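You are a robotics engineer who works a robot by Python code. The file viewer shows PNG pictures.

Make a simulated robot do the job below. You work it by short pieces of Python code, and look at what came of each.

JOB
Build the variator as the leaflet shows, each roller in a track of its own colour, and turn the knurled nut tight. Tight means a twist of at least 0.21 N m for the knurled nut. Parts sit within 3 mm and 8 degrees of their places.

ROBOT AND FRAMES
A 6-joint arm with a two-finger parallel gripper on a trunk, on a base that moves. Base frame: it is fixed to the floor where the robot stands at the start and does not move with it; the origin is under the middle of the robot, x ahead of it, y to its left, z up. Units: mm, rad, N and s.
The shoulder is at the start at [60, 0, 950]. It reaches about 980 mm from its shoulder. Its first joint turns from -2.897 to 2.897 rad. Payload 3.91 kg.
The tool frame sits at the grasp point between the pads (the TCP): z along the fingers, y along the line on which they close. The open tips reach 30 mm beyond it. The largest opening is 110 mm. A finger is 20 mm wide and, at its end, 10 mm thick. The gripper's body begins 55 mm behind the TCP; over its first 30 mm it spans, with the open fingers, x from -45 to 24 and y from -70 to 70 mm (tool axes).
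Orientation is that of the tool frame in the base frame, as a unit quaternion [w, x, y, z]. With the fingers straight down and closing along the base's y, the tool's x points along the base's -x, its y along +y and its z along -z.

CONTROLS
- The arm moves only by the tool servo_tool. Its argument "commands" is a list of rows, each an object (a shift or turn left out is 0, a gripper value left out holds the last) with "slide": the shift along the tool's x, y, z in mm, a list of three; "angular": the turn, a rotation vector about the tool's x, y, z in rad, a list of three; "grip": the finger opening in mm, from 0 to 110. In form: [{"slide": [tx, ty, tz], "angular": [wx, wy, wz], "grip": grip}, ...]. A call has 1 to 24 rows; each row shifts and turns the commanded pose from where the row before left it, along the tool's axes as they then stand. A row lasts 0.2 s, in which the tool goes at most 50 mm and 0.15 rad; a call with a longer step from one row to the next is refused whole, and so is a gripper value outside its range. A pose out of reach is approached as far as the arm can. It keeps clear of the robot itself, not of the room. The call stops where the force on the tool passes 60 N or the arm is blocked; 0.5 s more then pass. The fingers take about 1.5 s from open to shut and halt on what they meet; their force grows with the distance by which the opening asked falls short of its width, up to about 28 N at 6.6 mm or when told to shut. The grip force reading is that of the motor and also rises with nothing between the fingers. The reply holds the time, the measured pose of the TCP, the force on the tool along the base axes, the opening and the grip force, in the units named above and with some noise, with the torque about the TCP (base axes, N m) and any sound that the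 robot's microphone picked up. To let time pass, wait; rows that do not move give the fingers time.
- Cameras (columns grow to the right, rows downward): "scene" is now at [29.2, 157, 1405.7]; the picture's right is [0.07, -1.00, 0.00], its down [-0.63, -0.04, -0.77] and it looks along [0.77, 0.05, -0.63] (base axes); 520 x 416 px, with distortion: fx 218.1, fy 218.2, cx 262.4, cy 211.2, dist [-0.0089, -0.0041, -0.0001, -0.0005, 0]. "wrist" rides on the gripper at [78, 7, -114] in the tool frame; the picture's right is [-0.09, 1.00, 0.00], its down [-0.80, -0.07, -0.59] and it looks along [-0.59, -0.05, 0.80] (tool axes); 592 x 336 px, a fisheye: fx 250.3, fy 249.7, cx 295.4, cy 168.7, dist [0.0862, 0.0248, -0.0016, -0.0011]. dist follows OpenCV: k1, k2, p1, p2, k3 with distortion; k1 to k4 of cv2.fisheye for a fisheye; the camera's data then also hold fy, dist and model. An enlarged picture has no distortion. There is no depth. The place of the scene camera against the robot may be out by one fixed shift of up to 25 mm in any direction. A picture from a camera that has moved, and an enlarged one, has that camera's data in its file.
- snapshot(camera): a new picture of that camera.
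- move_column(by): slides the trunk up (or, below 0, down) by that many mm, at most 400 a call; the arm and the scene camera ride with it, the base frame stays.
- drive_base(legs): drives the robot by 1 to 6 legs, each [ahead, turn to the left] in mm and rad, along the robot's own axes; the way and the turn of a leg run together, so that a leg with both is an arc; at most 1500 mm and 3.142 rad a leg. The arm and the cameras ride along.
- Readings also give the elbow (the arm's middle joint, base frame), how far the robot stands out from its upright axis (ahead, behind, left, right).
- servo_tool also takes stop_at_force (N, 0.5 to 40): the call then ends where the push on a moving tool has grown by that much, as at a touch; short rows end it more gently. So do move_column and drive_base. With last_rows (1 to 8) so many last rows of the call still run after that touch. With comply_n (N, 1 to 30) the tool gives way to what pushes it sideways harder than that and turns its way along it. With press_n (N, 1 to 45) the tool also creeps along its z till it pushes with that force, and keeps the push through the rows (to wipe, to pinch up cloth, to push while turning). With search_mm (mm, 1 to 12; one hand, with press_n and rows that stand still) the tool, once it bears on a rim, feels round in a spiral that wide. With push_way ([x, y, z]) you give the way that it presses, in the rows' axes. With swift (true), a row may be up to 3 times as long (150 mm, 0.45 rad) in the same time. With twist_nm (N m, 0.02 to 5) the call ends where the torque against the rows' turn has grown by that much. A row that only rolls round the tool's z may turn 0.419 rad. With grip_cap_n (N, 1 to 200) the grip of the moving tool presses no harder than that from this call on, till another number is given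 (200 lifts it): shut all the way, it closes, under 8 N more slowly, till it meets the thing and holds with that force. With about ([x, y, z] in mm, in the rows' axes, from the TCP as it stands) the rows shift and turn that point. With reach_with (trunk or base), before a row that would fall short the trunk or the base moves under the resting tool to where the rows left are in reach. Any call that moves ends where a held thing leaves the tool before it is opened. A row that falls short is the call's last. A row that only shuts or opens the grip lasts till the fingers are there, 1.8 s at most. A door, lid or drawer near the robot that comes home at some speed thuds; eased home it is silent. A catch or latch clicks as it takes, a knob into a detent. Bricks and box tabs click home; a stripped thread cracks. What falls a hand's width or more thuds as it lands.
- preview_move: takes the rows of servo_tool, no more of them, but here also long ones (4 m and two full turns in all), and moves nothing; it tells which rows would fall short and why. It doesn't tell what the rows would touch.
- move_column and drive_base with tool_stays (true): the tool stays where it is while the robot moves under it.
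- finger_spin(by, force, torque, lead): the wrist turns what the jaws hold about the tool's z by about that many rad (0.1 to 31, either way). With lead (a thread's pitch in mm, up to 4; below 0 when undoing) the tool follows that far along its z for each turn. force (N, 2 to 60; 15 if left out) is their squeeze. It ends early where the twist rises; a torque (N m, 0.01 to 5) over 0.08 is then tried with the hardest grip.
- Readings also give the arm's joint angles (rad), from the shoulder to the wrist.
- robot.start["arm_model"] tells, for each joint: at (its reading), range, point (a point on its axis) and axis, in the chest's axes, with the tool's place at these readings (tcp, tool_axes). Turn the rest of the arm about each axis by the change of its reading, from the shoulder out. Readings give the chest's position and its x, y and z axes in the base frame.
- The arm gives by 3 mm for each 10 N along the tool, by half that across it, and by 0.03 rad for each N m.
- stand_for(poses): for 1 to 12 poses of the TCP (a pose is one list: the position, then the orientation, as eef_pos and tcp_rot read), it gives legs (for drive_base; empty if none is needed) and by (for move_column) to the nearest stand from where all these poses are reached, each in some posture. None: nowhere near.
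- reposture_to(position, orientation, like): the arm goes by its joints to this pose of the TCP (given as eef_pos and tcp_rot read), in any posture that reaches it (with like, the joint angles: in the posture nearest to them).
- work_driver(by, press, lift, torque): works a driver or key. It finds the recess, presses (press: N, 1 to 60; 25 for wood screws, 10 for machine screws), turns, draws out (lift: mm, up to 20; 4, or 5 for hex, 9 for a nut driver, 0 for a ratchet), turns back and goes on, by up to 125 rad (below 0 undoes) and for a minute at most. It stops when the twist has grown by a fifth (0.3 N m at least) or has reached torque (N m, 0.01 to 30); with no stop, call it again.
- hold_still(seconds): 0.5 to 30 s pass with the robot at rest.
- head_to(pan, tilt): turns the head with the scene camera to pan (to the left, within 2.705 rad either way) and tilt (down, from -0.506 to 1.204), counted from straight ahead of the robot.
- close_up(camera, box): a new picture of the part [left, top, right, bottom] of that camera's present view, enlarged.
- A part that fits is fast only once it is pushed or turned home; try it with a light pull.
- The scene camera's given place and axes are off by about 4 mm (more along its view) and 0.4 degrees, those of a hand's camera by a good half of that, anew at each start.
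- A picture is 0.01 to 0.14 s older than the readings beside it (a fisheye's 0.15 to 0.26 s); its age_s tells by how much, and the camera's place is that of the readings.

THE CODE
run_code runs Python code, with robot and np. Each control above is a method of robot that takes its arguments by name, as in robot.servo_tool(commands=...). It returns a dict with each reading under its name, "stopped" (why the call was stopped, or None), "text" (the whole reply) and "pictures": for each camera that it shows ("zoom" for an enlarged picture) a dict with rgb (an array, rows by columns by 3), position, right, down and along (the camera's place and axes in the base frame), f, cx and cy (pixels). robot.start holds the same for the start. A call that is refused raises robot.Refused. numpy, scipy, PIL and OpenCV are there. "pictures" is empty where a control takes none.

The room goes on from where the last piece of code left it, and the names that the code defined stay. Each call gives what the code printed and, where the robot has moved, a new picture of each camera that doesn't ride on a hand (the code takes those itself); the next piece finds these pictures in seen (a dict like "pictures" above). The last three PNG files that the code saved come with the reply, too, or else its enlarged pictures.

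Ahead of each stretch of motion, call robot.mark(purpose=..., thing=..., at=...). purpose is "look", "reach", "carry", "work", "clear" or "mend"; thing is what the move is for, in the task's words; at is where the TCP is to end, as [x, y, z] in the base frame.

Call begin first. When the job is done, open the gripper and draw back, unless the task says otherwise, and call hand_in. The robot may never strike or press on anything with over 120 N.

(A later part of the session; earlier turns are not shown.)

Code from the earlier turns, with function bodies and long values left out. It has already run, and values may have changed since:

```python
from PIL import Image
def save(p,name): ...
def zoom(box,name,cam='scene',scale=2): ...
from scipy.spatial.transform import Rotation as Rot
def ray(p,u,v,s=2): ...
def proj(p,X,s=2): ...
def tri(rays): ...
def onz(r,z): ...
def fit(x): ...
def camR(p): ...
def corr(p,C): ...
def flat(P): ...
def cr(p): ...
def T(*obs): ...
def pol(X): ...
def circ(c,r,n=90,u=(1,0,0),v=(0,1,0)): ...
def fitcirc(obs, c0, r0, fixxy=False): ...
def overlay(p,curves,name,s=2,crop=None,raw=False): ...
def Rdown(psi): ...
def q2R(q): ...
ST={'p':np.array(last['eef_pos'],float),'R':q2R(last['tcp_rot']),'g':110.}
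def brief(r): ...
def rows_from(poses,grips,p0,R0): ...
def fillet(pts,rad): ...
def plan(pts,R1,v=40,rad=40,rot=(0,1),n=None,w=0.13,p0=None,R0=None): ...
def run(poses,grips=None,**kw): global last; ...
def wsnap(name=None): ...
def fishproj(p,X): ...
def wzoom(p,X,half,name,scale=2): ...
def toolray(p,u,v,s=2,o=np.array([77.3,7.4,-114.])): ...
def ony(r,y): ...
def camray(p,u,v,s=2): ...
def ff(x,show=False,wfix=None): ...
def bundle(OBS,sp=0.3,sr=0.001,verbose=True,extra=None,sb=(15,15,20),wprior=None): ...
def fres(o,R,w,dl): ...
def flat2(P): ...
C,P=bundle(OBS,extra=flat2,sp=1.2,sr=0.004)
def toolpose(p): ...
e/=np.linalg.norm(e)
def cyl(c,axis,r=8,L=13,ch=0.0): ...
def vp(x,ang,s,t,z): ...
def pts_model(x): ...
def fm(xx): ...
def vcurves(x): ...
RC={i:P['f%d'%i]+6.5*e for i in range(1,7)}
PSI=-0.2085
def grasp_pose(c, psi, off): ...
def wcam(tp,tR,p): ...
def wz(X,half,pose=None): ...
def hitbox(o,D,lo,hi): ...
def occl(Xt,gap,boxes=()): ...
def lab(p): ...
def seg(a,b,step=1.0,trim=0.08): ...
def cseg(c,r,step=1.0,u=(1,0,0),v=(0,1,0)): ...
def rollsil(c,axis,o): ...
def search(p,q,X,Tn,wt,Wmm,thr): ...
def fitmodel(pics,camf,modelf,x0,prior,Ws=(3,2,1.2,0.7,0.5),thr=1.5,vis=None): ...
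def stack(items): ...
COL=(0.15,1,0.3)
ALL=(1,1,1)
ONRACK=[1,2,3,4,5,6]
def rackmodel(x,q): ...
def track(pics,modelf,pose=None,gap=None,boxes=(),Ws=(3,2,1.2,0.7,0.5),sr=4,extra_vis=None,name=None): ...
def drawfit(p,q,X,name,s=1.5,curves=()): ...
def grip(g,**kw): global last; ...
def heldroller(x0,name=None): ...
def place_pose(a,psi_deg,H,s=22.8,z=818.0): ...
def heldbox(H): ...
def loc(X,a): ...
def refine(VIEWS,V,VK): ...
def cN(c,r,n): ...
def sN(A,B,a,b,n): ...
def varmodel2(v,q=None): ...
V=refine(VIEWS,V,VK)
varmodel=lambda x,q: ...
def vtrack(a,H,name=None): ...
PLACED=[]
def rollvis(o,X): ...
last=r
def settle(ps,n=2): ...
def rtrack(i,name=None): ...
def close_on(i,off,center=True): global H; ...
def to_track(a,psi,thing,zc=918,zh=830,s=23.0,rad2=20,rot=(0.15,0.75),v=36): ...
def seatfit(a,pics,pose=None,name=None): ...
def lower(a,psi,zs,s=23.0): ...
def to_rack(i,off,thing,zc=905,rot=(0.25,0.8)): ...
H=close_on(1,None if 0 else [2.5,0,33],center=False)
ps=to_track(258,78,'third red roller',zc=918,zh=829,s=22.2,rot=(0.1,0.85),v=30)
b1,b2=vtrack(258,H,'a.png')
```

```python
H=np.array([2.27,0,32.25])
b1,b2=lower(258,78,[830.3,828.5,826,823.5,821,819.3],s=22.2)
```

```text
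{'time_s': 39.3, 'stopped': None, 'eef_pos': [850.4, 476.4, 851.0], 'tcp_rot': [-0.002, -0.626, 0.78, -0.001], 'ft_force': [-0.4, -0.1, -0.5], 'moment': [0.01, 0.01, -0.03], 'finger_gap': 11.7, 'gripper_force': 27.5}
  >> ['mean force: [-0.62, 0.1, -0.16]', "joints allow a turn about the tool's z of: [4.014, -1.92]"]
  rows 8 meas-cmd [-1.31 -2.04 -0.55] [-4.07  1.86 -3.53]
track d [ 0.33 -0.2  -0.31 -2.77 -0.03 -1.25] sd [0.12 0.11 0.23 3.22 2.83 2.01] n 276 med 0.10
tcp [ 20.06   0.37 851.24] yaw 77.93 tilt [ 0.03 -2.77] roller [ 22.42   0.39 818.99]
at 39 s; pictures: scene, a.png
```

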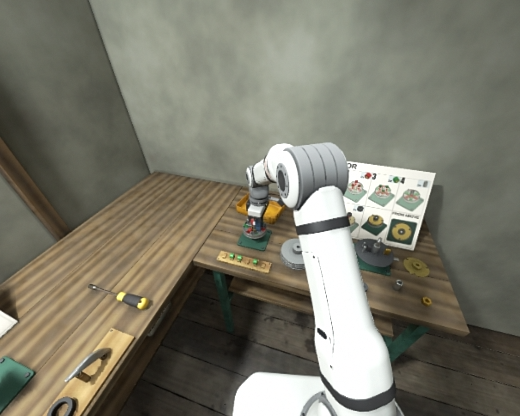

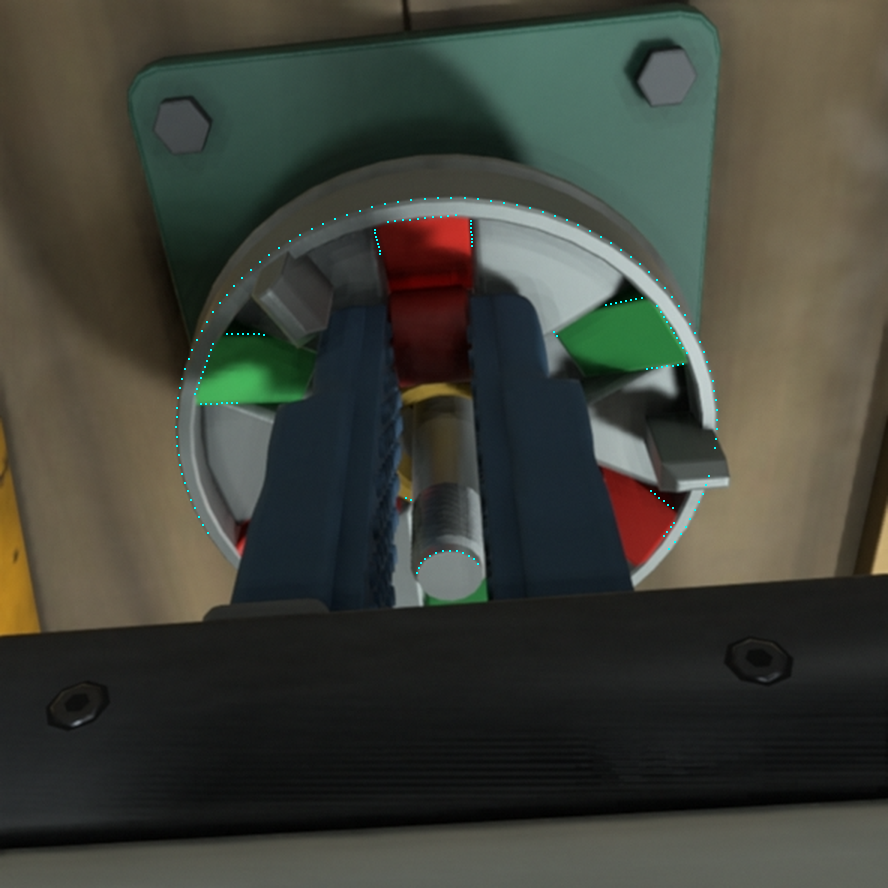

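```python
robot.mark(purpose='clear',thing='third red roller',at=(ST['p']+[0,0,50]).tolist())
grip(15.8); PLACED.append(258)
b1,b2=vtrack(258,None); Image.fromarray(np.asarray(b2['rgb']).astype(np.uint8)).save('b.png')
def plan(pts,R1,v=40,rad=40,rot=(0,1),n=None,w=0.145,p0=None,R0=None):
    p0=ST['p'] if p0 is None else p0; R0=ST['R'] if R0 is None else R0
    path=fillet([p0]+list(pts),rad); s=np.r_[0,np.cumsum(np.linalg.norm(np.diff(path,axis=0),axis=1))]; L=s[-1]
    rv=Rot.from_matrix(R0.T@R1).as_rotvec()
    for N in range(n or 2,60):
        t=np.arange(1,N+1)/N; a=0.3
        u=np.where(t<a,t*t/(2*a),np.where(t>1-a,1-a-(1-t)**2/(2*a),t-a/2))/(1-a)
        k=np.clip((t-rot[0])/(rot[1]-rot[0]),0,1); b=0.12
        k=np.where(k<b,k*k/(2*b),np.where(k>1-b,1-b-(1-k)**2/(2*b),k-b/2))/(1-b)
        if np.diff(np.r_[0,u]).max()*L<=v and np.diff(np.r_[0,k]).max()*np.linalg.norm(rv)<=w: break
    return [(np.array([np.interp(ui*L,s,path[:,j]) for j in range(3)]),R0@Rot.from_rotvec(rv*ki).as_matrix()) for ui,ki in zip(u,k)]
def to_rack(i,off,thing,zc=905,rot=(0.25,0.8),show=False):
    gp,gR=grasp_pose(RC[i],PSI,off); p0=ST['p']
    up=[(p0+[0,0,dz],ST['R']) for dz in (5,18)]
    ps=plan([[p0[0],p0[1],zc],[gp[0],gp[1],zc-15],gp+[0,0,16]],gR,v=36,rad=[20,50],rot=rot,p0=up[-1][0])
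    ps=up+ps[:-1]+[(gp+[0,0,dz],gR) for dz in (13,5,0)]
    gs=[None if (p[2]<872 and np.hypot(*(p-p0)[:2])<10) else 20.5 for p,R in ps]
    if show:
        for p,R in ps: print(p,'%.0f'%np.degrees(np.arctan2(-R[1,0],-R[0,0])))
        return
    robot.mark(purpose='reach',thing=thing,at=gp.tolist())
    run(settle(ps),gs+[20.5]*2); return gp,gR
to_rack(5,[4,0,35.0],'first green roller',zc=905,rot=(0.08,0.95),show=True)
```

```text
{'time_s': 40.1, 'stopped': None, 'eef_pos': [850.7, 476.5, 850.7], 'tcp_rot': [-0.002, -0.626, 0.78, -0.001], 'ft_force': [0.6, 0.6, 0.6], 'moment': [0.01, -0.02, 0.02], 'finger_gap': 16.2, 'gripper_force': 0.8}
  >> ['mean force: [-0.33, 0.0, 0.12]', "joints allow a turn about the tool's z of: [4.014, -1.92]"]
track d [ 0.32  0.1  -0.2  -1.32  0.39 -1.05] sd [0.12 0.12 0.25 3.41 3.03 2.19] n 253 med 0.10
tcp [ 19.9    0.66 851.04] yaw 77.87 tilt [-0.36 -4.09] roller None
[852.37 478.33 856.04] 78
[852.37 478.33 869.04] 78
[852.37 478.33 871.14] 78
[852.37 478.33 877.43] 76
[852.25 478.33 887.9 ] 70
[845.91 478.43 900.55] 62
[828.03 478.72 902.18] 54
[809.29 479.03 900.  ] 46
[790.55 479.33 897.83] 38
[771.81 479.63 895.62] 31
[753.53 479.93 891.16] 23
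[737.72 480.18 881.12] 15
[727.61 480.35 865.99] 7
[723.93 480.41 851.83] -1
[723.15 480.42 841.38] -8
[723.1  480.42 835.1 ] -12
[723.1  480.42 830.  ] -12
[723.1  480.42 822.  ] -12
[723.1  480.42 817.  ] -12
at 40 s; pictures: scene, b.png
```

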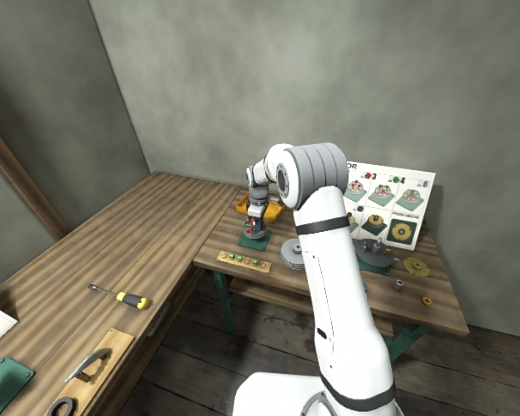

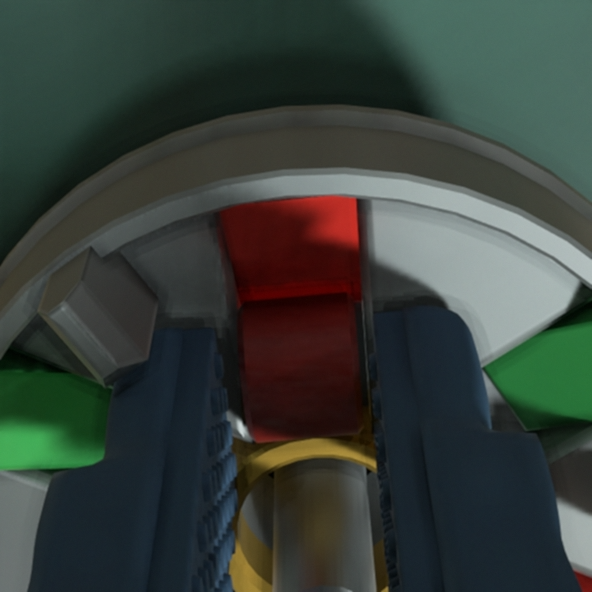

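```python
def plan(pts,R1,v=40,rad=40,rot=(0,1),n=None,w=0.145,p0=None,R0=None,v0=0.,v1=0.):
    p0=ST['p'] if p0 is None else p0; R0=ST['R'] if R0 is None else R0
    path=fillet([p0]+list(pts),rad); s=np.r_[0,np.cumsum(np.linalg.norm(np.diff(path,axis=0),axis=1))]; L=s[-1]
    rv=Rot.from_matrix(R0.T@R1).as_rotvec(); tt=np.linspace(0,1,401)
    U=np.cumsum(np.interp(tt,[0,.3,.7,1],[v0,1,1,v1])); U=(U-U[0])/(U[-1]-U[0])
    for N in range(n or 2,60):
        t=np.arange(1,N+1)/N; u=np.interp(t,tt,U)
        k=np.clip((t-rot[0])/(rot[1]-rot[0]),0,1); b=0.12
        k=np.where(k<b,k*k/(2*b),np.where(k>1-b,1-b-(1-k)**2/(2*b),k-b/2))/(1-b)
        if np.diff(np.r_[0,u]).max()*L<=v and np.diff(np.r_[0,k]).max()*np.linalg.norm(rv)<=w: break
    return [(np.array([np.interp(ui*L,s,path[:,j]) for j in range(3)]),R0@Rot.from_rotvec(rv*ki).as_matrix()) for ui,ki in zip(u,k)]
def showp(ps):
    print('; '.join('%.0f %.0f %.0f (%.0f)'%(*p,np.degrees(np.arctan2(-R[1,0],-R[0,0]))) for p,R in ps))
def to_rack(i,off,thing,zc=905,rot=(0.0,0.95),show=False):
    gp,gR=grasp_pose(RC[i],PSI,off); p0=ST['p']
    up=[(p0+[0,0,dz],ST['R']) for dz in (5,18)]
    ps=plan([[p0[0],p0[1],zc],[gp[0],gp[1],zc-15],gp+[0,0,14]],gR,v=34,rad=[16,50],rot=rot,p0=up[-1][0],v0=0.6,v1=0.4)
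    ps=up+ps+[(gp+[0,0,dz],gR) for dz in (5,0)]
    gs=[None if (p[2]<872 and np.hypot(*(p-p0)[:2])<10) else 20.5 for p,R in ps]
    showp(ps)
    if show: return
    robot.mark(purpose='reach',thing=thing,at=gp.tolist())
    run(settle(ps),gs+[20.5]*2); return gp,gR
to_rack(5,[4,0,35.0],'first green roller',zc=907)
h=rtrack(5,'a.png')
```

```text
852 478 856 (78); 852 478 869 (78); 852 478 881 (75); 852 478 895 (67); 841 479 905 (59); 824 479 904 (51); 805 479 902 (42); 787 479 899 (34); 768 480 897 (26); 750 480 892 (18); 735 480 881 (10); 727 480 866 (1); 724 480 852 (-7); 723 480 840 (-12); 723 480 831 (-12); 723 480 822 (-12); 723 480 817 (-12)
{'time_s': 44.0, 'stopped': None, 'eef_pos': [719.1, 478.9, 815.7], 'tcp_rot': [-0.001, 0.102, 0.995, 0.0], 'ft_force': [0.8, 0.0, 0.6], 'moment': [-0.01, -0.01, 0.02], 'finger_gap': 20.7, 'gripper_force': 0.2}
  >> ['mean force: [0.0, 0.26, 0.1]', "joints allow a turn about the tool's z of: [2.269, -3.665]"]
  rows 19 meas-cmd [-4.   -1.52 -1.3 ] [0.21 1.99 4.19]
track d [-1.93  0.63 -2.04 -2.48  3.61  4.29] sd [0.15 0.09 0.17 1.55 3.53 1.1 ] n 448 med 0.13
roller in tool [ 1.89 -0.1  32.97] rot [-2.48  3.61  4.29]
at 44 s; pictures: scene, a.png
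```

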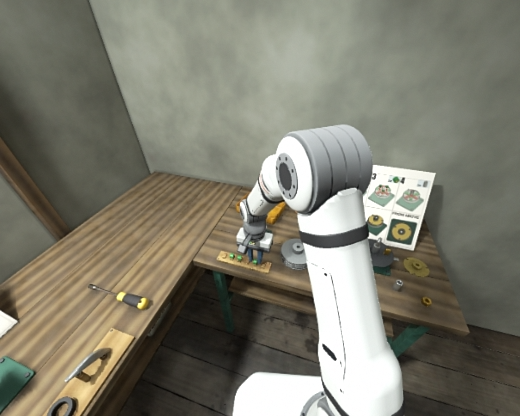

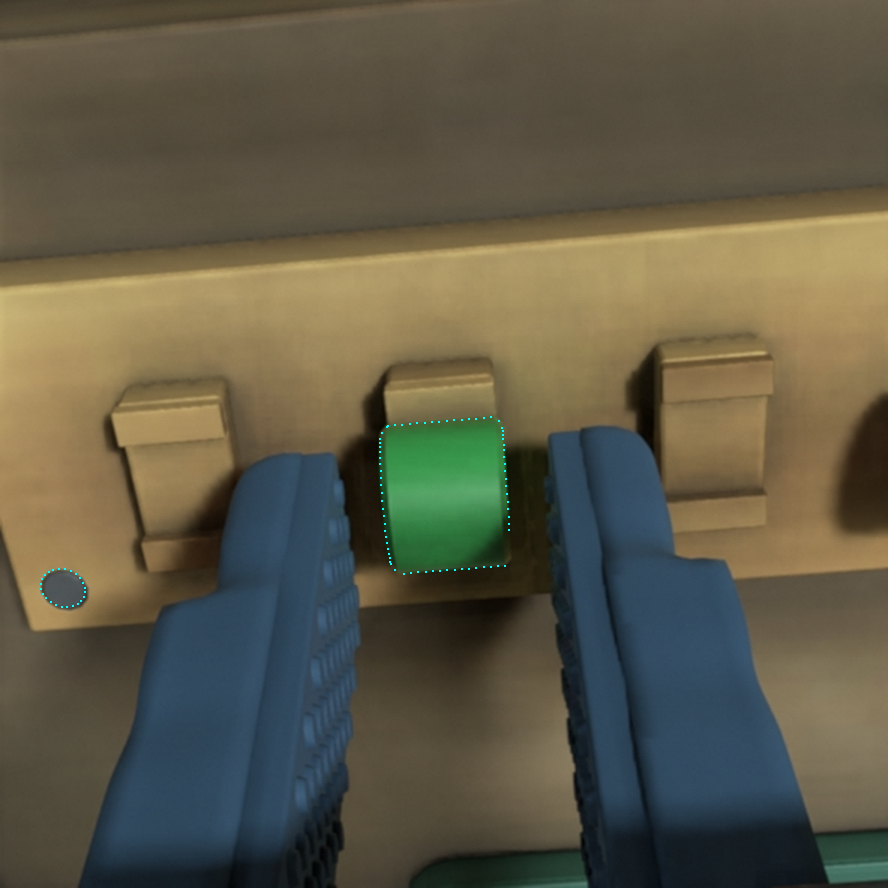

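```python
H=close_on(5,[4,0,35.0])
```

```text
{'time_s': 44.7, 'stopped': None, 'eef_pos': [721.1, 478.4, 819.0], 'tcp_rot': [-0.001, 0.102, 0.995, 0.0], 'ft_force': [1.6, 0.7, 0.0], 'moment': [0.05, 0.04, 0.01], 'finger_gap': 11.9, 'gripper_force': 28.1}
  >> ["joints allow a turn about the tool's z of: [2.269, -3.665]"]
  rows 2 meas-cmd [-2.   -2.02  2.  ] [ 2.7  -1.62 -0.11]
track d [-0.71 -0.47  1.3   1.58 -0.05  0.59] sd [0.21 0.14 0.18 1.8  3.79 1.28] n 258 med 0.14
roller in tool [ 3.28  0.68 36.31] rot [-0.9   3.56  4.89]
held [ 3.28  0.   36.81  0.02  0.02] [ 0.35  0.1   0.74 22.86 28.43] 28 0.01
at 45 s; pictures: scene, a.png
```

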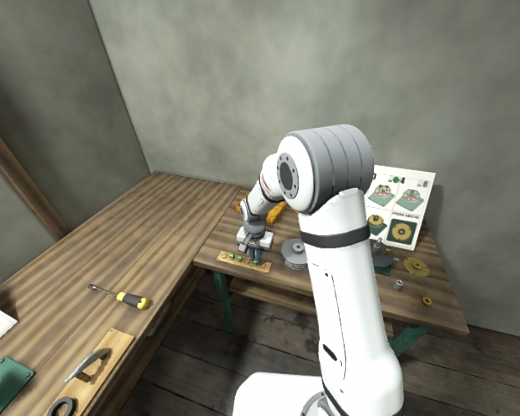

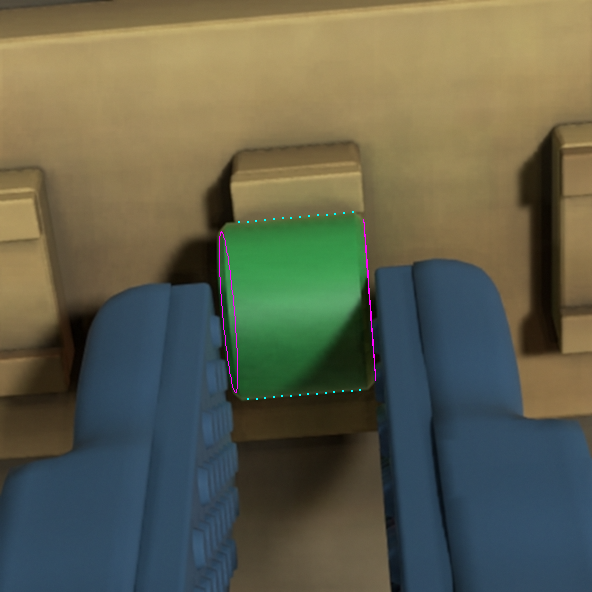

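```python
robot.mark(purpose='carry',thing='first green roller',at=place_pose(198,18,H,22.2,822.5)[0].tolist())
run(settle([(ST['p']+[0,0,dz],ST['R']) for dz in (2.5,7)]))
H2=heldroller(H,'a.png'); h=rtrack(5)
```

```text
{'time_s': 45.6, 'stopped': None, 'eef_pos': [721.5, 479.2, 824.8], 'tcp_rot': [-0.001, 0.102, 0.995, -0.001], 'ft_force': [-0.3, 1.0, 0.2], 'moment': [0.01, -0.02, -0.02], 'finger_gap': 11.9, 'gripper_force': 27.8}
  >> ['mean force: [-0.29, -0.07, -0.02]', "joints allow a turn about the tool's z of: [2.269, -3.665]"]
  rows 4 meas-cmd [-0.89 -0.75 -0.5 ] [-0.88 -1.36 -0.7 ]
held [ 3.27  0.   36.85  0.15  0.1 ] [ 0.35  0.1   0.74 22.9  28.44] 28 0.02
track d [ 0.07  0.06 -0.4   0.66 -0.3   0.16] sd [0.23 0.16 0.18 1.85 3.79 1.25] n 255 med 0.14
roller in tool [ 3.32  0.59 42.9 ] rot [-0.24  3.26  5.05]
at 46 s; pictures: scene, a.png
```

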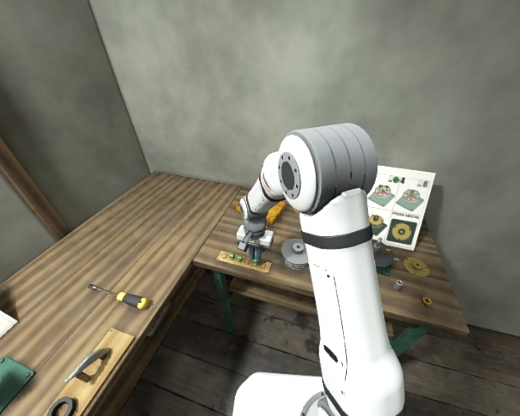

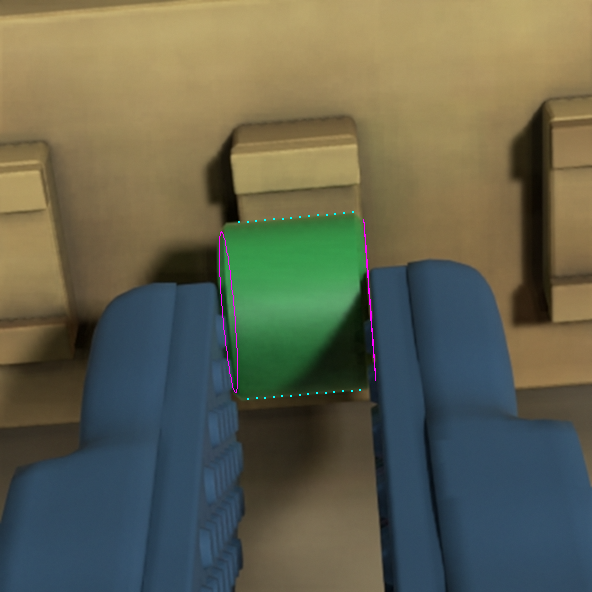

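```python
H=np.array([3.2,0,36.7])
def to_track(a,psi,thing,zc=918,zh=830,s=22.2,rad2=22,rot=(0.1,0.9),v=32,bias=(0,0,0),v0=0.15,show=False):
    tp1,tR1=place_pose(a,psi,H,s,zh); p0=ST['p']; aim=tp1-np.array(bias)
    ps=plan([[p0[0],p0[1],zc-8],[aim[0],aim[1],zc],aim+[0,0,12]],tR1,v=v,rad=[70,rad2],rot=rot,v0=v0,v1=0.35)
    ps=ps+[(aim+[0,0,dz],tR1) for dz in (4,0)]; showp(ps)
    if show: return
    robot.mark(purpose='carry',thing=thing,at=place_pose(a,psi,H,s,822)[0].tolist())
    run(settle(ps)); ST['p']=tp1.copy(); return ps
ps=to_track(198,18,'first green roller',zc=908,zh=829.5)
b1,b2=vtrack(198,H,'a.png'); H2=heldroller(H)
```

```text
723 480 835 (-12); 725 480 856 (-7); 737 481 883 (-2); 761 484 900 (3); 791 487 905 (8); 821 490 906 (13); 837 492 893 (18); 838 492 878 (18); 838 492 870 (18); 838 492 866 (18)
{'time_s': 48.1, 'stopped': None, 'eef_pos': [837.9, 489.2, 867.2], 'tcp_rot': [0.001, -0.153, 0.988, 0.0], 'ft_force': [0.9, 0.9, -0.4], 'moment': [0.01, 0.02, -0.01], 'finger_gap': 11.9, 'gripper_force': 28.0}
  >> ['mean force: [0.22, -0.02, 0.46]', "joints allow a turn about the tool's z of: [2.793, -2.967]"]
  rows 12 meas-cmd [ 0.04 -2.93  1.  ] [ 0.31 -1.98 -1.66]
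track d [ 0.52 -0.01  2.36  0.25 -0.95 -2.56] sd [0.15 0.15 0.21 2.74 3.15 1.79] n 323 med 0.06
tcp [ 18.51   0.17 868.56] yaw 17.85 tilt [0.95 0.25] roller [ 21.67   0.17 831.86]
held [ 3.26 -0.   36.99  2.38  1.14] [ 0.36  0.1   0.76 23.81 28.69] 25 0.03
at 48 s; pictures: scene, a.png
```

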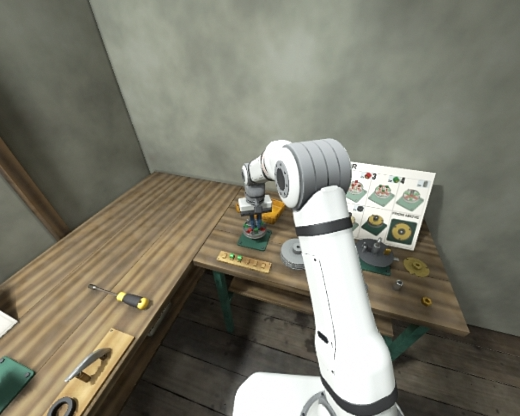

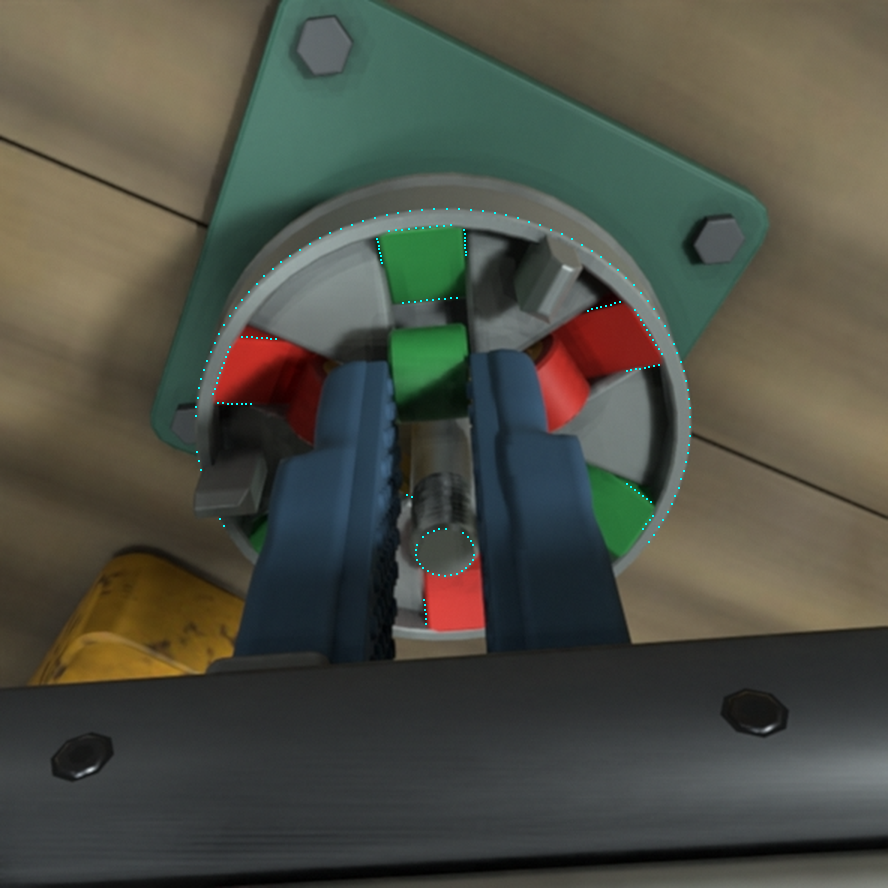

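```python
H=np.array([3.22,0,36.85])
b1,b2=lower(198,18,[829.5,826.5,824,822.6],s=22.3)
```

```text
{'time_s': 49.5, 'stopped': None, 'eef_pos': [837.0, 490.2, 859.8], 'tcp_rot': [0.0, -0.152, 0.988, 0.001], 'ft_force': [-0.4, 0.1, -0.6], 'moment': [0.0, 0.03, 0.03], 'finger_gap': 11.9, 'gripper_force': 28.3}
  >> ['mean force: [0.28, 0.3, 0.15]', "joints allow a turn about the tool's z of: [2.793, -2.967]"]
  rows 6 meas-cmd [-0.78 -1.91  0.35] [ 1.98  0.31 -3.64]
track d [ 0.08 -0.39 -0.66  0.11 -0.41 -3.08] sd [0.13 0.12 0.21 2.78 3.33 2.01] n 285 med 0.06
tcp [ 19.12   0.39 858.79] yaw 17.82 tilt [0.41 0.11] roller [ 22.32   0.38 821.94]
at 50 s; pictures: scene, a.png
```

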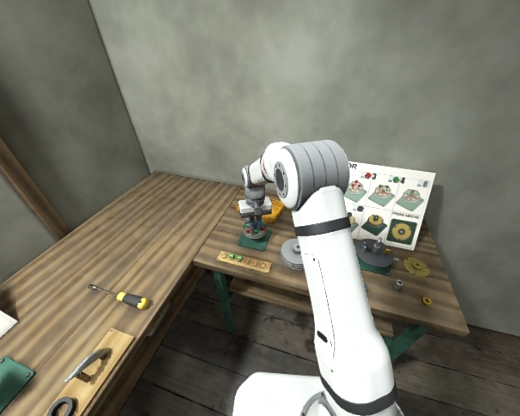

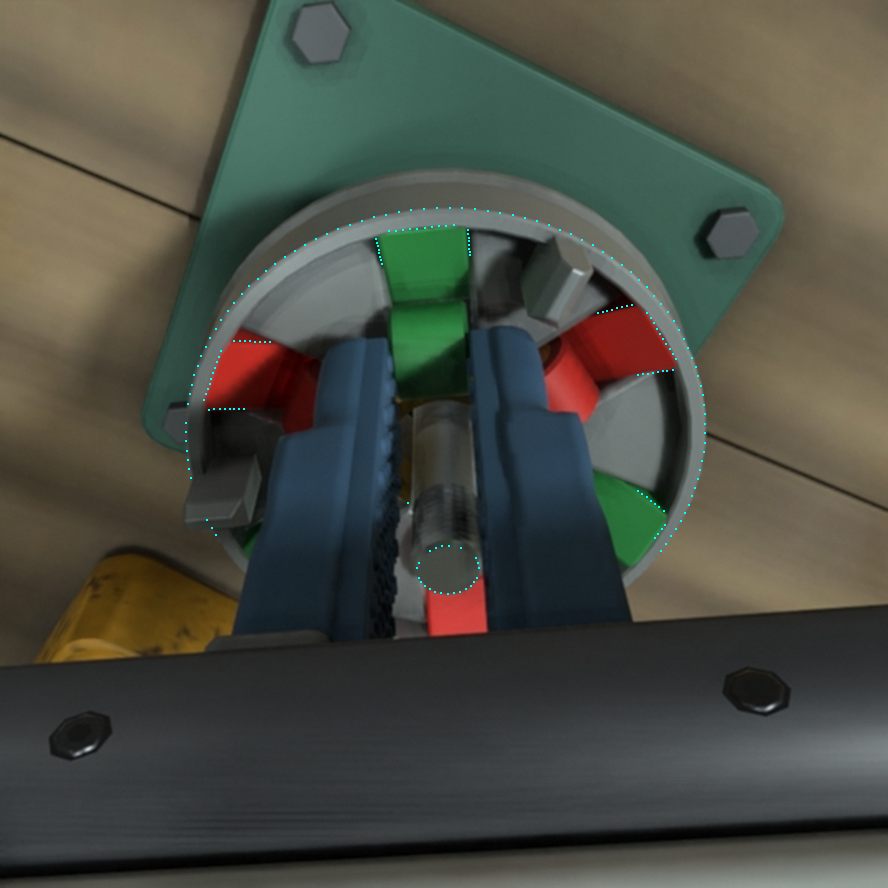

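```python
robot.mark(purpose='clear',thing='first green roller',at=(ST['p']+[0,0,50]).tolist())
grip(16.5); PLACED.append(198)
b1,b2=vtrack(198,None); Image.fromarray(np.asarray(b2['rgb']).astype(np.uint8)).save('b.png'); seatfit(198,[b2])
```

```text
{'time_s': 50.3, 'stopped': None, 'eef_pos': [837.2, 490.3, 859.4], 'tcp_rot': [0.001, -0.155, 0.988, 0.001], 'ft_force': [0.2, 0.3, 0.0], 'moment': [0.01, -0.03, 0.04], 'finger_gap': 17.0, 'gripper_force': 0.0}
  >> ['mean force: [-0.03, 0.22, -0.02]', "joints allow a turn about the tool's z of: [2.793, -2.967]"]
track d [ 0.44  0.19 -0.31 -1.   -0.54  2.38] sd [0.13 0.12 0.21 2.86 3.38 2.09] n 273 med 0.06
tcp [ 18.64   0.35 858.48] yaw 17.96 tilt [ 0.95 -0.89] roller None
seat 198 [ 22.03   0.26 817.96] [0.81 0.1  1.48] 59 0.04
at 50 s; pictures: scene, b.png
```

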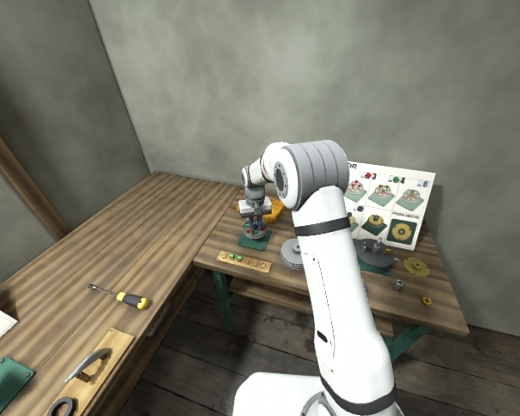

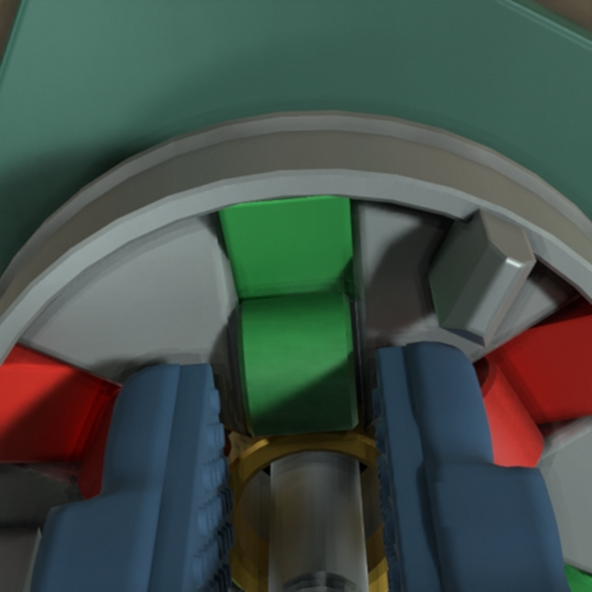

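```python
to_rack(3,[-3.5,0,36.5],'second green roller',zc=905)
def rackmodel(x,q):
    it=[(rollsil(RC[i],e,q['position']),COL) for i in ONRACK]
    it+=[(cseg(P[k],2.75,0.5),ALL) for k in ('screwL','screwR')]
    return stack(it)
h=rtrack(3,'a.png')
```

```text
838 492 863 (18); 838 492 876 (18); 837 493 898 (15); 813 503 902 (10); 785 515 898 (5); 757 528 892 (-1); 736 537 873 (-6); 728 540 849 (-11); 728 541 832 (-12); 728 541 824 (-12); 728 541 818 (-12)
{'time_s': 53.2, 'stopped': None, 'eef_pos': [724.9, 537.7, 819.4], 'tcp_rot': [-0.001, 0.101, 0.995, 0.002], 'ft_force': [1.2, 0.0, 0.5], 'moment': [-0.02, -0.01, -0.02], 'finger_gap': 21.0, 'gripper_force': 0.0}
  >> ['mean force: [-0.1, -0.18, 0.1]', "joints allow a turn about the tool's z of: [2.269, -3.665]"]
  rows 13 meas-cmd [-3.1  -2.93  0.9 ] [4.19 1.57 6.18]
track d [-1.11 -0.52 -0.36  2.39 -0.54  5.78] sd [0.18 0.07 0.17 1.47 3.68 1.16] n 393 med 0.09
roller in tool [-4.48  0.63 36.14] rot [ 2.39 -0.54  5.78]
at 53 s; pictures: scene, a.png
```

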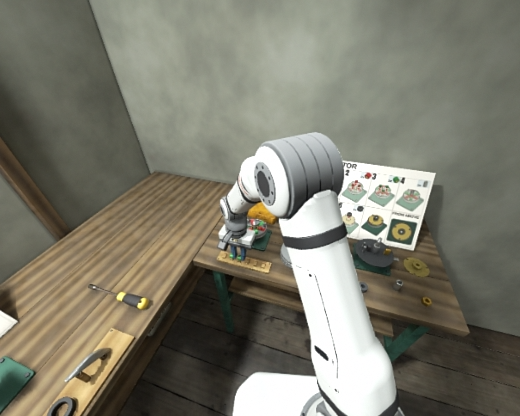

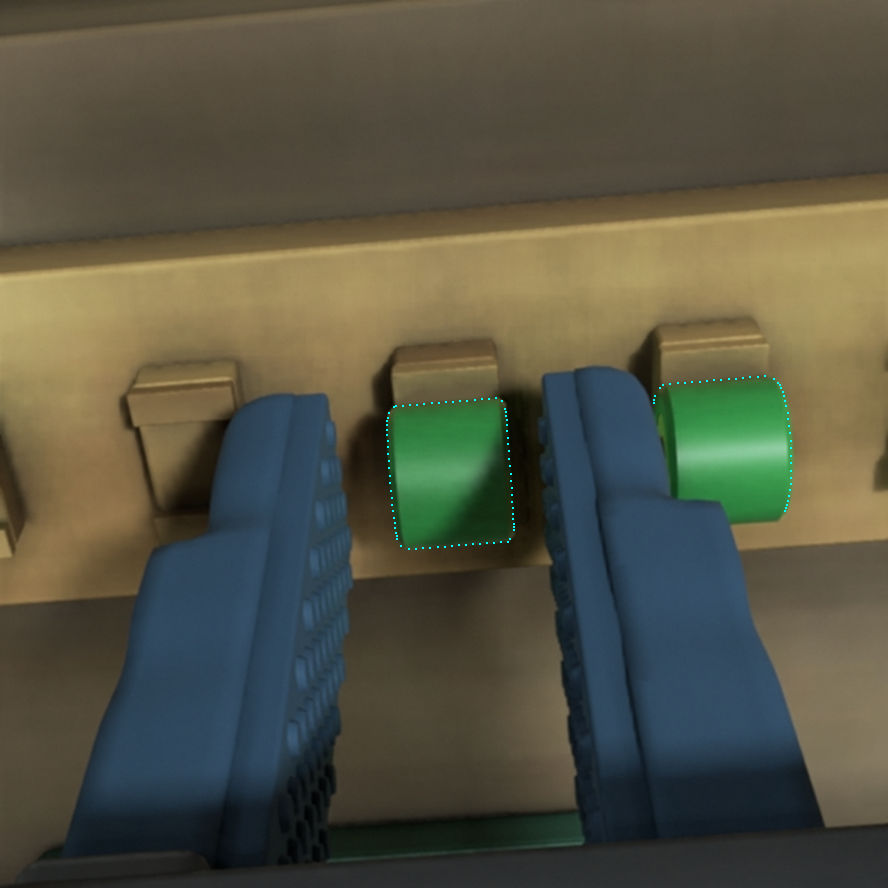

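```python
H=close_on(3,[-4.5,0,36],center=False)
```

```text
{'time_s': 54.0, 'stopped': None, 'eef_pos': [725.1, 537.7, 819.1], 'tcp_rot': [-0.001, 0.101, 0.995, 0.002], 'ft_force': [0.3, 0.1, -0.2], 'moment': [-0.01, 0.05, 0.01], 'finger_gap': 12.0, 'gripper_force': 27.9}
  >> ['mean force: [0.2, -0.05, 0.11]', "joints allow a turn about the tool's z of: [2.269, -3.665]"]
track d [ 0.14 -0.04 -0.5   2.2  -1.17  1.7 ] sd [0.22 0.14 0.22 2.04 3.87 1.39] n 184 med 0.09
roller in tool [-4.31  0.55 35.64] rot [ 4.59 -1.71  7.48]
held [-4.34  0.   35.56  3.87  1.67] [ 0.36  0.1   0.68 23.6  28.2 ] 28 0.03
at 54 s; pictures: scene, a.png
```

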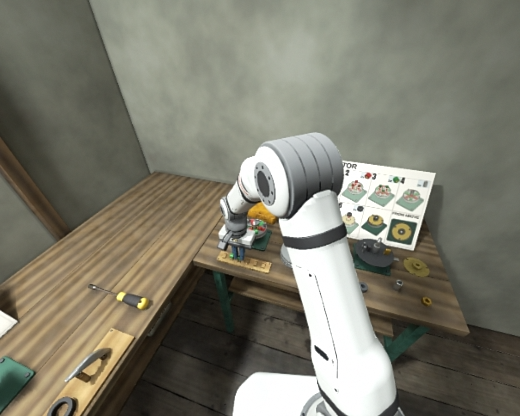

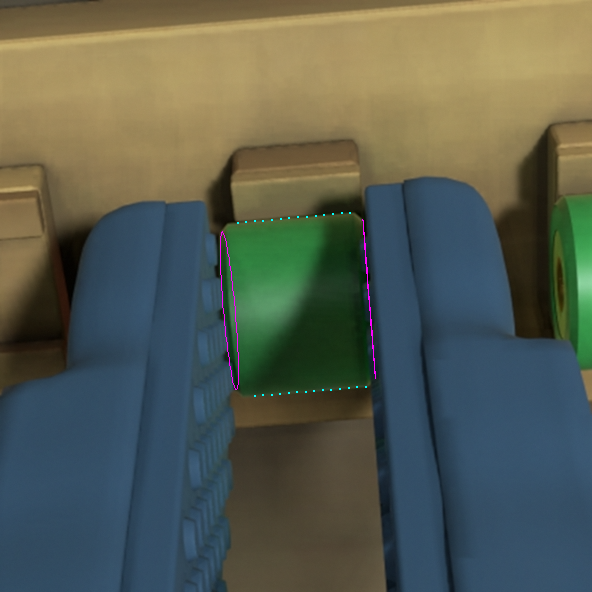

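```python
def settle(ps,n=3): return ps+[ps[-1]]*n
ps=to_track(318,-42,'second green roller',zc=922,zh=829.5,s=22.4,v0=0.05)
b1,b2=vtrack(318,H,'a.png'); H2=heldroller(H)
```

```text
727 540 824 (-12); 727 540 839 (-13); 728 540 863 (-17); 739 536 891 (-21); 761 527 910 (-25); 789 516 917 (-29); 818 505 919 (-33); 847 494 921 (-37); 868 486 911 (-41); 869 486 891 (-42); 869 486 877 (-42); 869 486 869 (-42); 869 486 865 (-42)
{'time_s': 57.3, 'stopped': None, 'eef_pos': [868.6, 485.5, 867.8], 'tcp_rot': [-0.002, 0.36, 0.933, 0.002], 'ft_force': [-0.1, -0.1, 0.0], 'moment': [-0.01, -0.01, 0.02], 'finger_gap': 12.0, 'gripper_force': 27.6}
  >> ['mean force: [-0.07, 0.02, -0.11]', "joints allow a turn about the tool's z of: [1.92, -4.014]"]
  rows 16 meas-cmd [-0.72 -0.25  2.74] [5.17 2.29 1.76]
track d [ 1.64  0.63  1.78  1.31  1.2  -1.74] sd [0.11 0.11 0.13 2.36 2.26 1.61] n 402 med 0.07
tcp [ 18.85   1.57 866.84] yaw -42.10 tilt [-1.2   1.31] roller [ 23.12   1.57 831.27]
held [-4.36 -0.   35.95 -6.35 -3.35] [ 0.38  0.1   0.7  26.92 29.02] 16 0.08
at 57 s; pictures: scene, a.png
```

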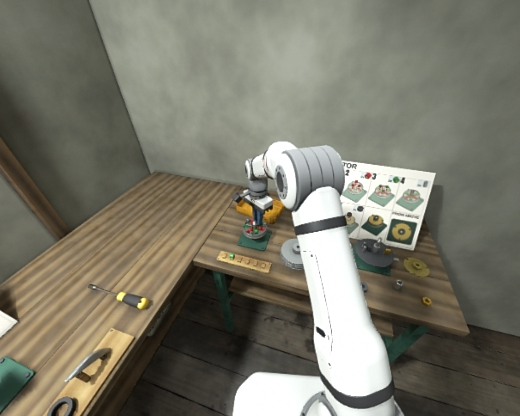

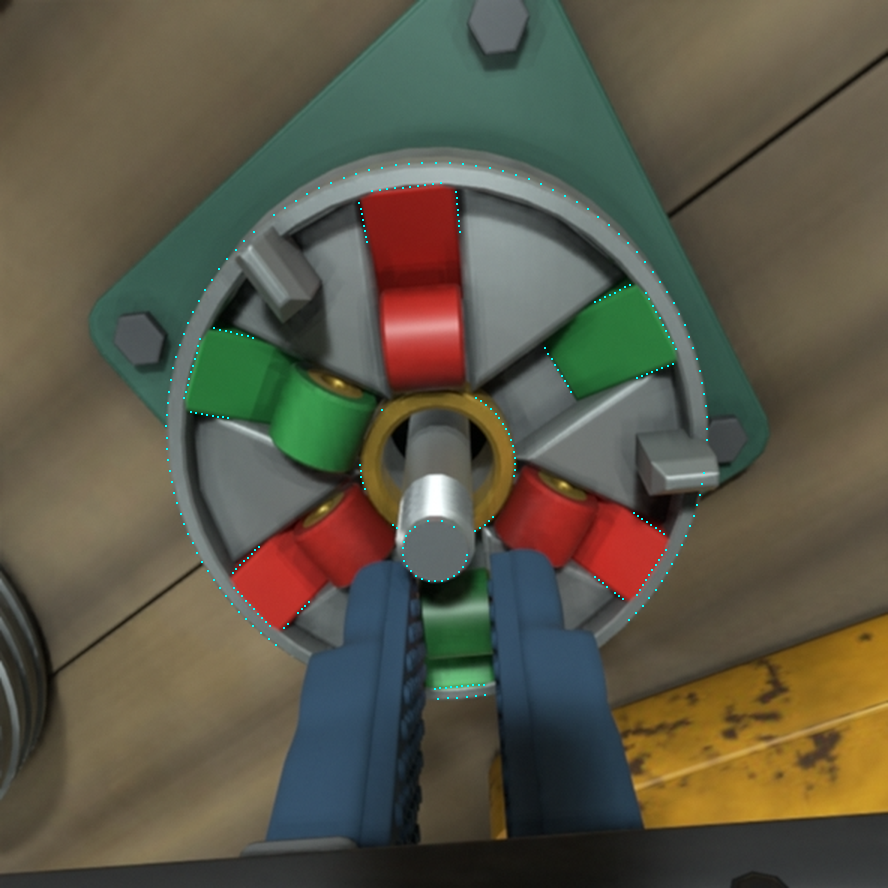

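```python
H=np.array([-4.35,0,35.65])
def lower(a,psi,zs,s=23.0,t=0):
    dt=vp(V,a,0,t,0)-vp(V,a,0,0,0)
    ps=[place_pose(a,psi,H,s,z) for z in zs]; ps=[(p+dt,R) for p,R in ps]
    run(settle(ps,2),stop_at_force=4); return vtrack(a,H,'a.png')
b1,b2=lower(318,-42,[829.3,827,824.8,823.6],s=22.4,t=-0.2)
```

```text
{'time_s': 58.9, 'stopped': None, 'eef_pos': [868.9, 482.7, 857.6], 'tcp_rot': [0.0, 0.362, 0.932, -0.003], 'ft_force': [-0.2, 0.3, -0.2], 'moment': [0.03, 0.04, 0.01], 'finger_gap': 12.0, 'gripper_force': 28.0}
  >> ['mean force: [0.02, 0.21, 0.05]', "joints allow a turn about the tool's z of: [1.92, -4.014]"]
  rows 6 meas-cmd [-0.28 -2.91 -1.65] [-5.6   2.17 -2.7 ]
track d [ 0.45 -0.37 -0.95 -1.75  0.86 -2.73] sd [0.1  0.1  0.13 2.45 2.29 1.69] n 385 med 0.07
tcp [ 18.64  -0.17 858.3 ] yaw -42.16 tilt [-0.87 -1.75] roller [ 23.    -0.25 822.65]
at 59 s; pictures: scene, a.png
```

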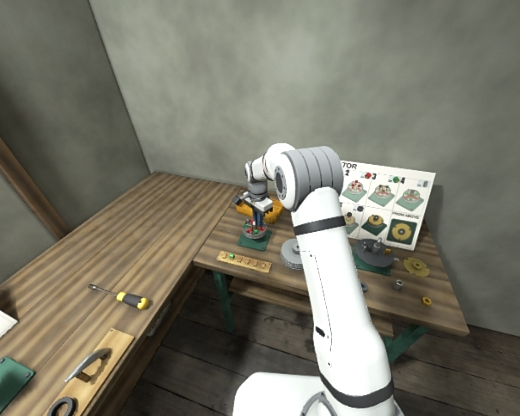

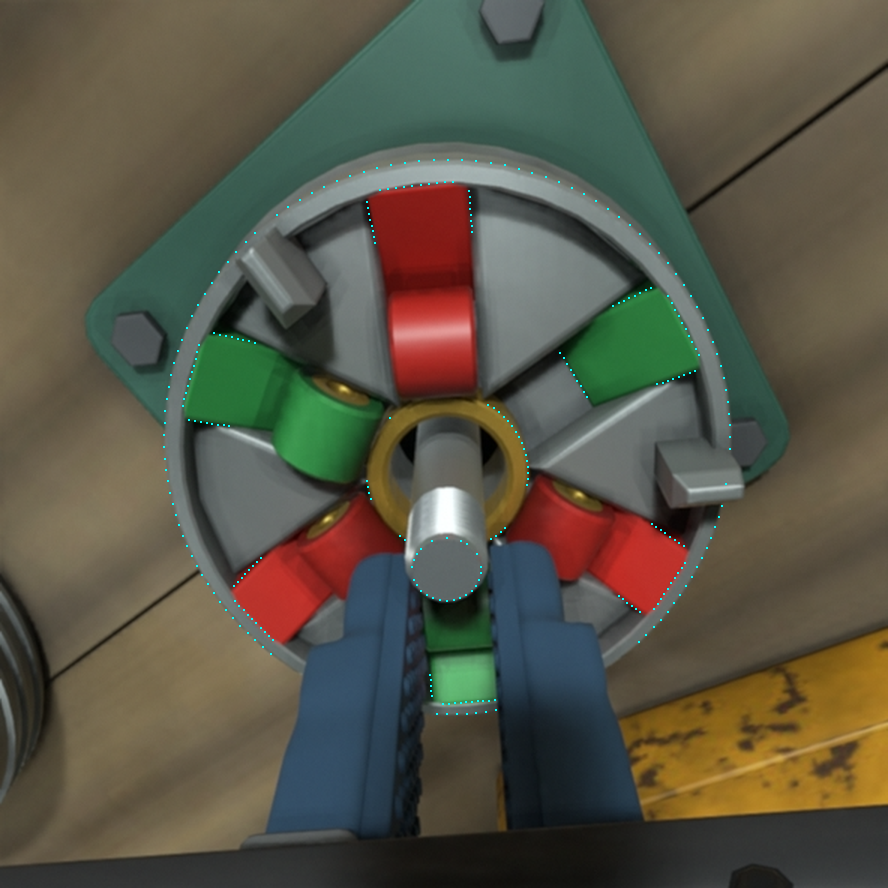

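```python
robot.mark(purpose='clear',thing='second green roller',at=(ST['p']+[0,0,50]).tolist())
grip(16.5); PLACED.append(318)
b1,b2=vtrack(318,None); Image.fromarray(np.asarray(b2['rgb']).astype(np.uint8)).save('b.png')
for a in (138,198,258,18):
    try: seatfit(a,[b1])
    except Exception as ex: print(a,'hidden')
```

```text
{'time_s': 59.4, 'stopped': None, 'eef_pos': [869.0, 482.8, 857.3], 'tcp_rot': [0.001, 0.361, 0.933, -0.004], 'ft_force': [-0.2, 0.6, -0.7], 'moment': [0.02, -0.02, 0.0], 'finger_gap': 16.9, 'gripper_force': 0.1}
  >> ['mean force: [-0.09, 0.11, -0.01]', "joints allow a turn about the tool's z of: [1.92, -4.014]"]
track d [ 0.18  0.24 -0.58 -2.5   0.95  0.56] sd [0.1  0.1  0.13 2.39 2.33 1.71] n 393 med 0.08
tcp [ 18.61   0.13 857.72] yaw -42.12 tilt [-1.81 -4.25] roller None
seat 138 [ 22.59   0.03 818.02] [0.53 0.19 1.79] 41 0.05
seat 198 [ 22.25   0.31 817.76] [0.14 0.41 0.98] 57 0.15
seat 258 [ 22.49  -0.   817.86] [0.67 0.42 1.54] 15 0.09
seat 18 [ 23.29   0.22 816.98] [0.55 0.44 1.4 ] 24 0.25
at 59 s; pictures: scene, b.png
```

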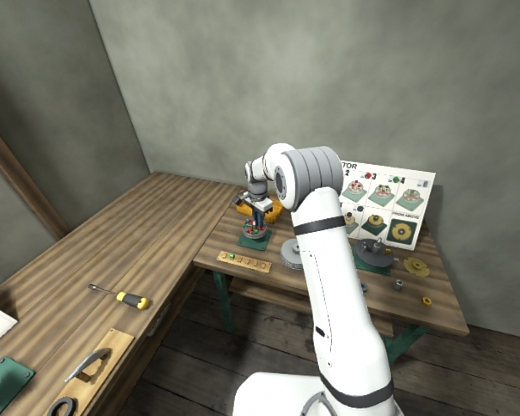

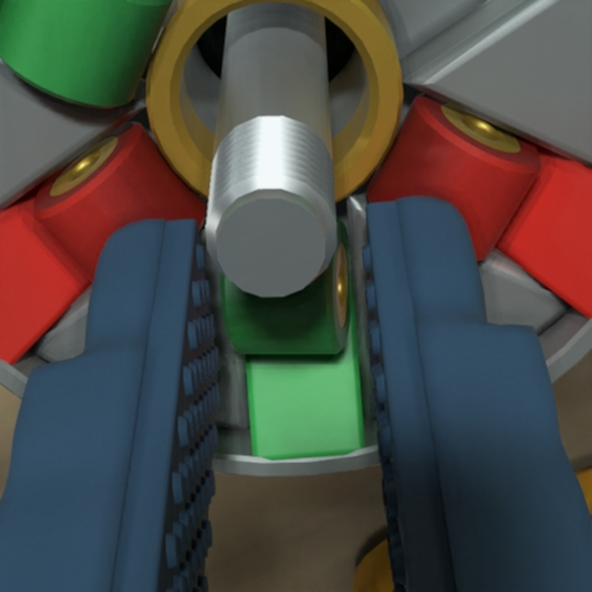

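```python
r=robot.hold_still(seconds=0.5); last=r; brief(r)
b1,b2=vtrack(318,None); Image.fromarray(np.asarray(b2['rgb']).astype(np.uint8)).resize((888,888),Image.LANCZOS).save('b.png')
zz=zoom([240,214,272,240],'c.png',scale=1.5)
```

```text
{'time_s': 59.9, 'stopped': None, 'eef_pos': [869.1, 482.7, 857.3], 'tcp_rot': [0.001, 0.361, 0.933, -0.004], 'ft_force': [-0.6, -0.3, 0.1], 'moment': [0.02, -0.02, 0.0], 'finger_gap': 16.9, 'gripper_force': 0.1}
  >> ['mean force: [0.24, -0.07, -0.18]']
track d [ 0.06  0.08  0.   -0.72  0.27  0.02] sd [0.1  0.1  0.12 2.32 2.3  1.73] n 395 med 0.07
tcp [ 18.6    0.23 857.72] yaw -42.12 tilt [-2.08 -4.97] roller None
c.png 14.90 times; it has an f, cx and cy of its own 3249.7 355.6 -26.4 (417, 520, 3)
at 60 s; pictures: scene, b.png, c.png
```

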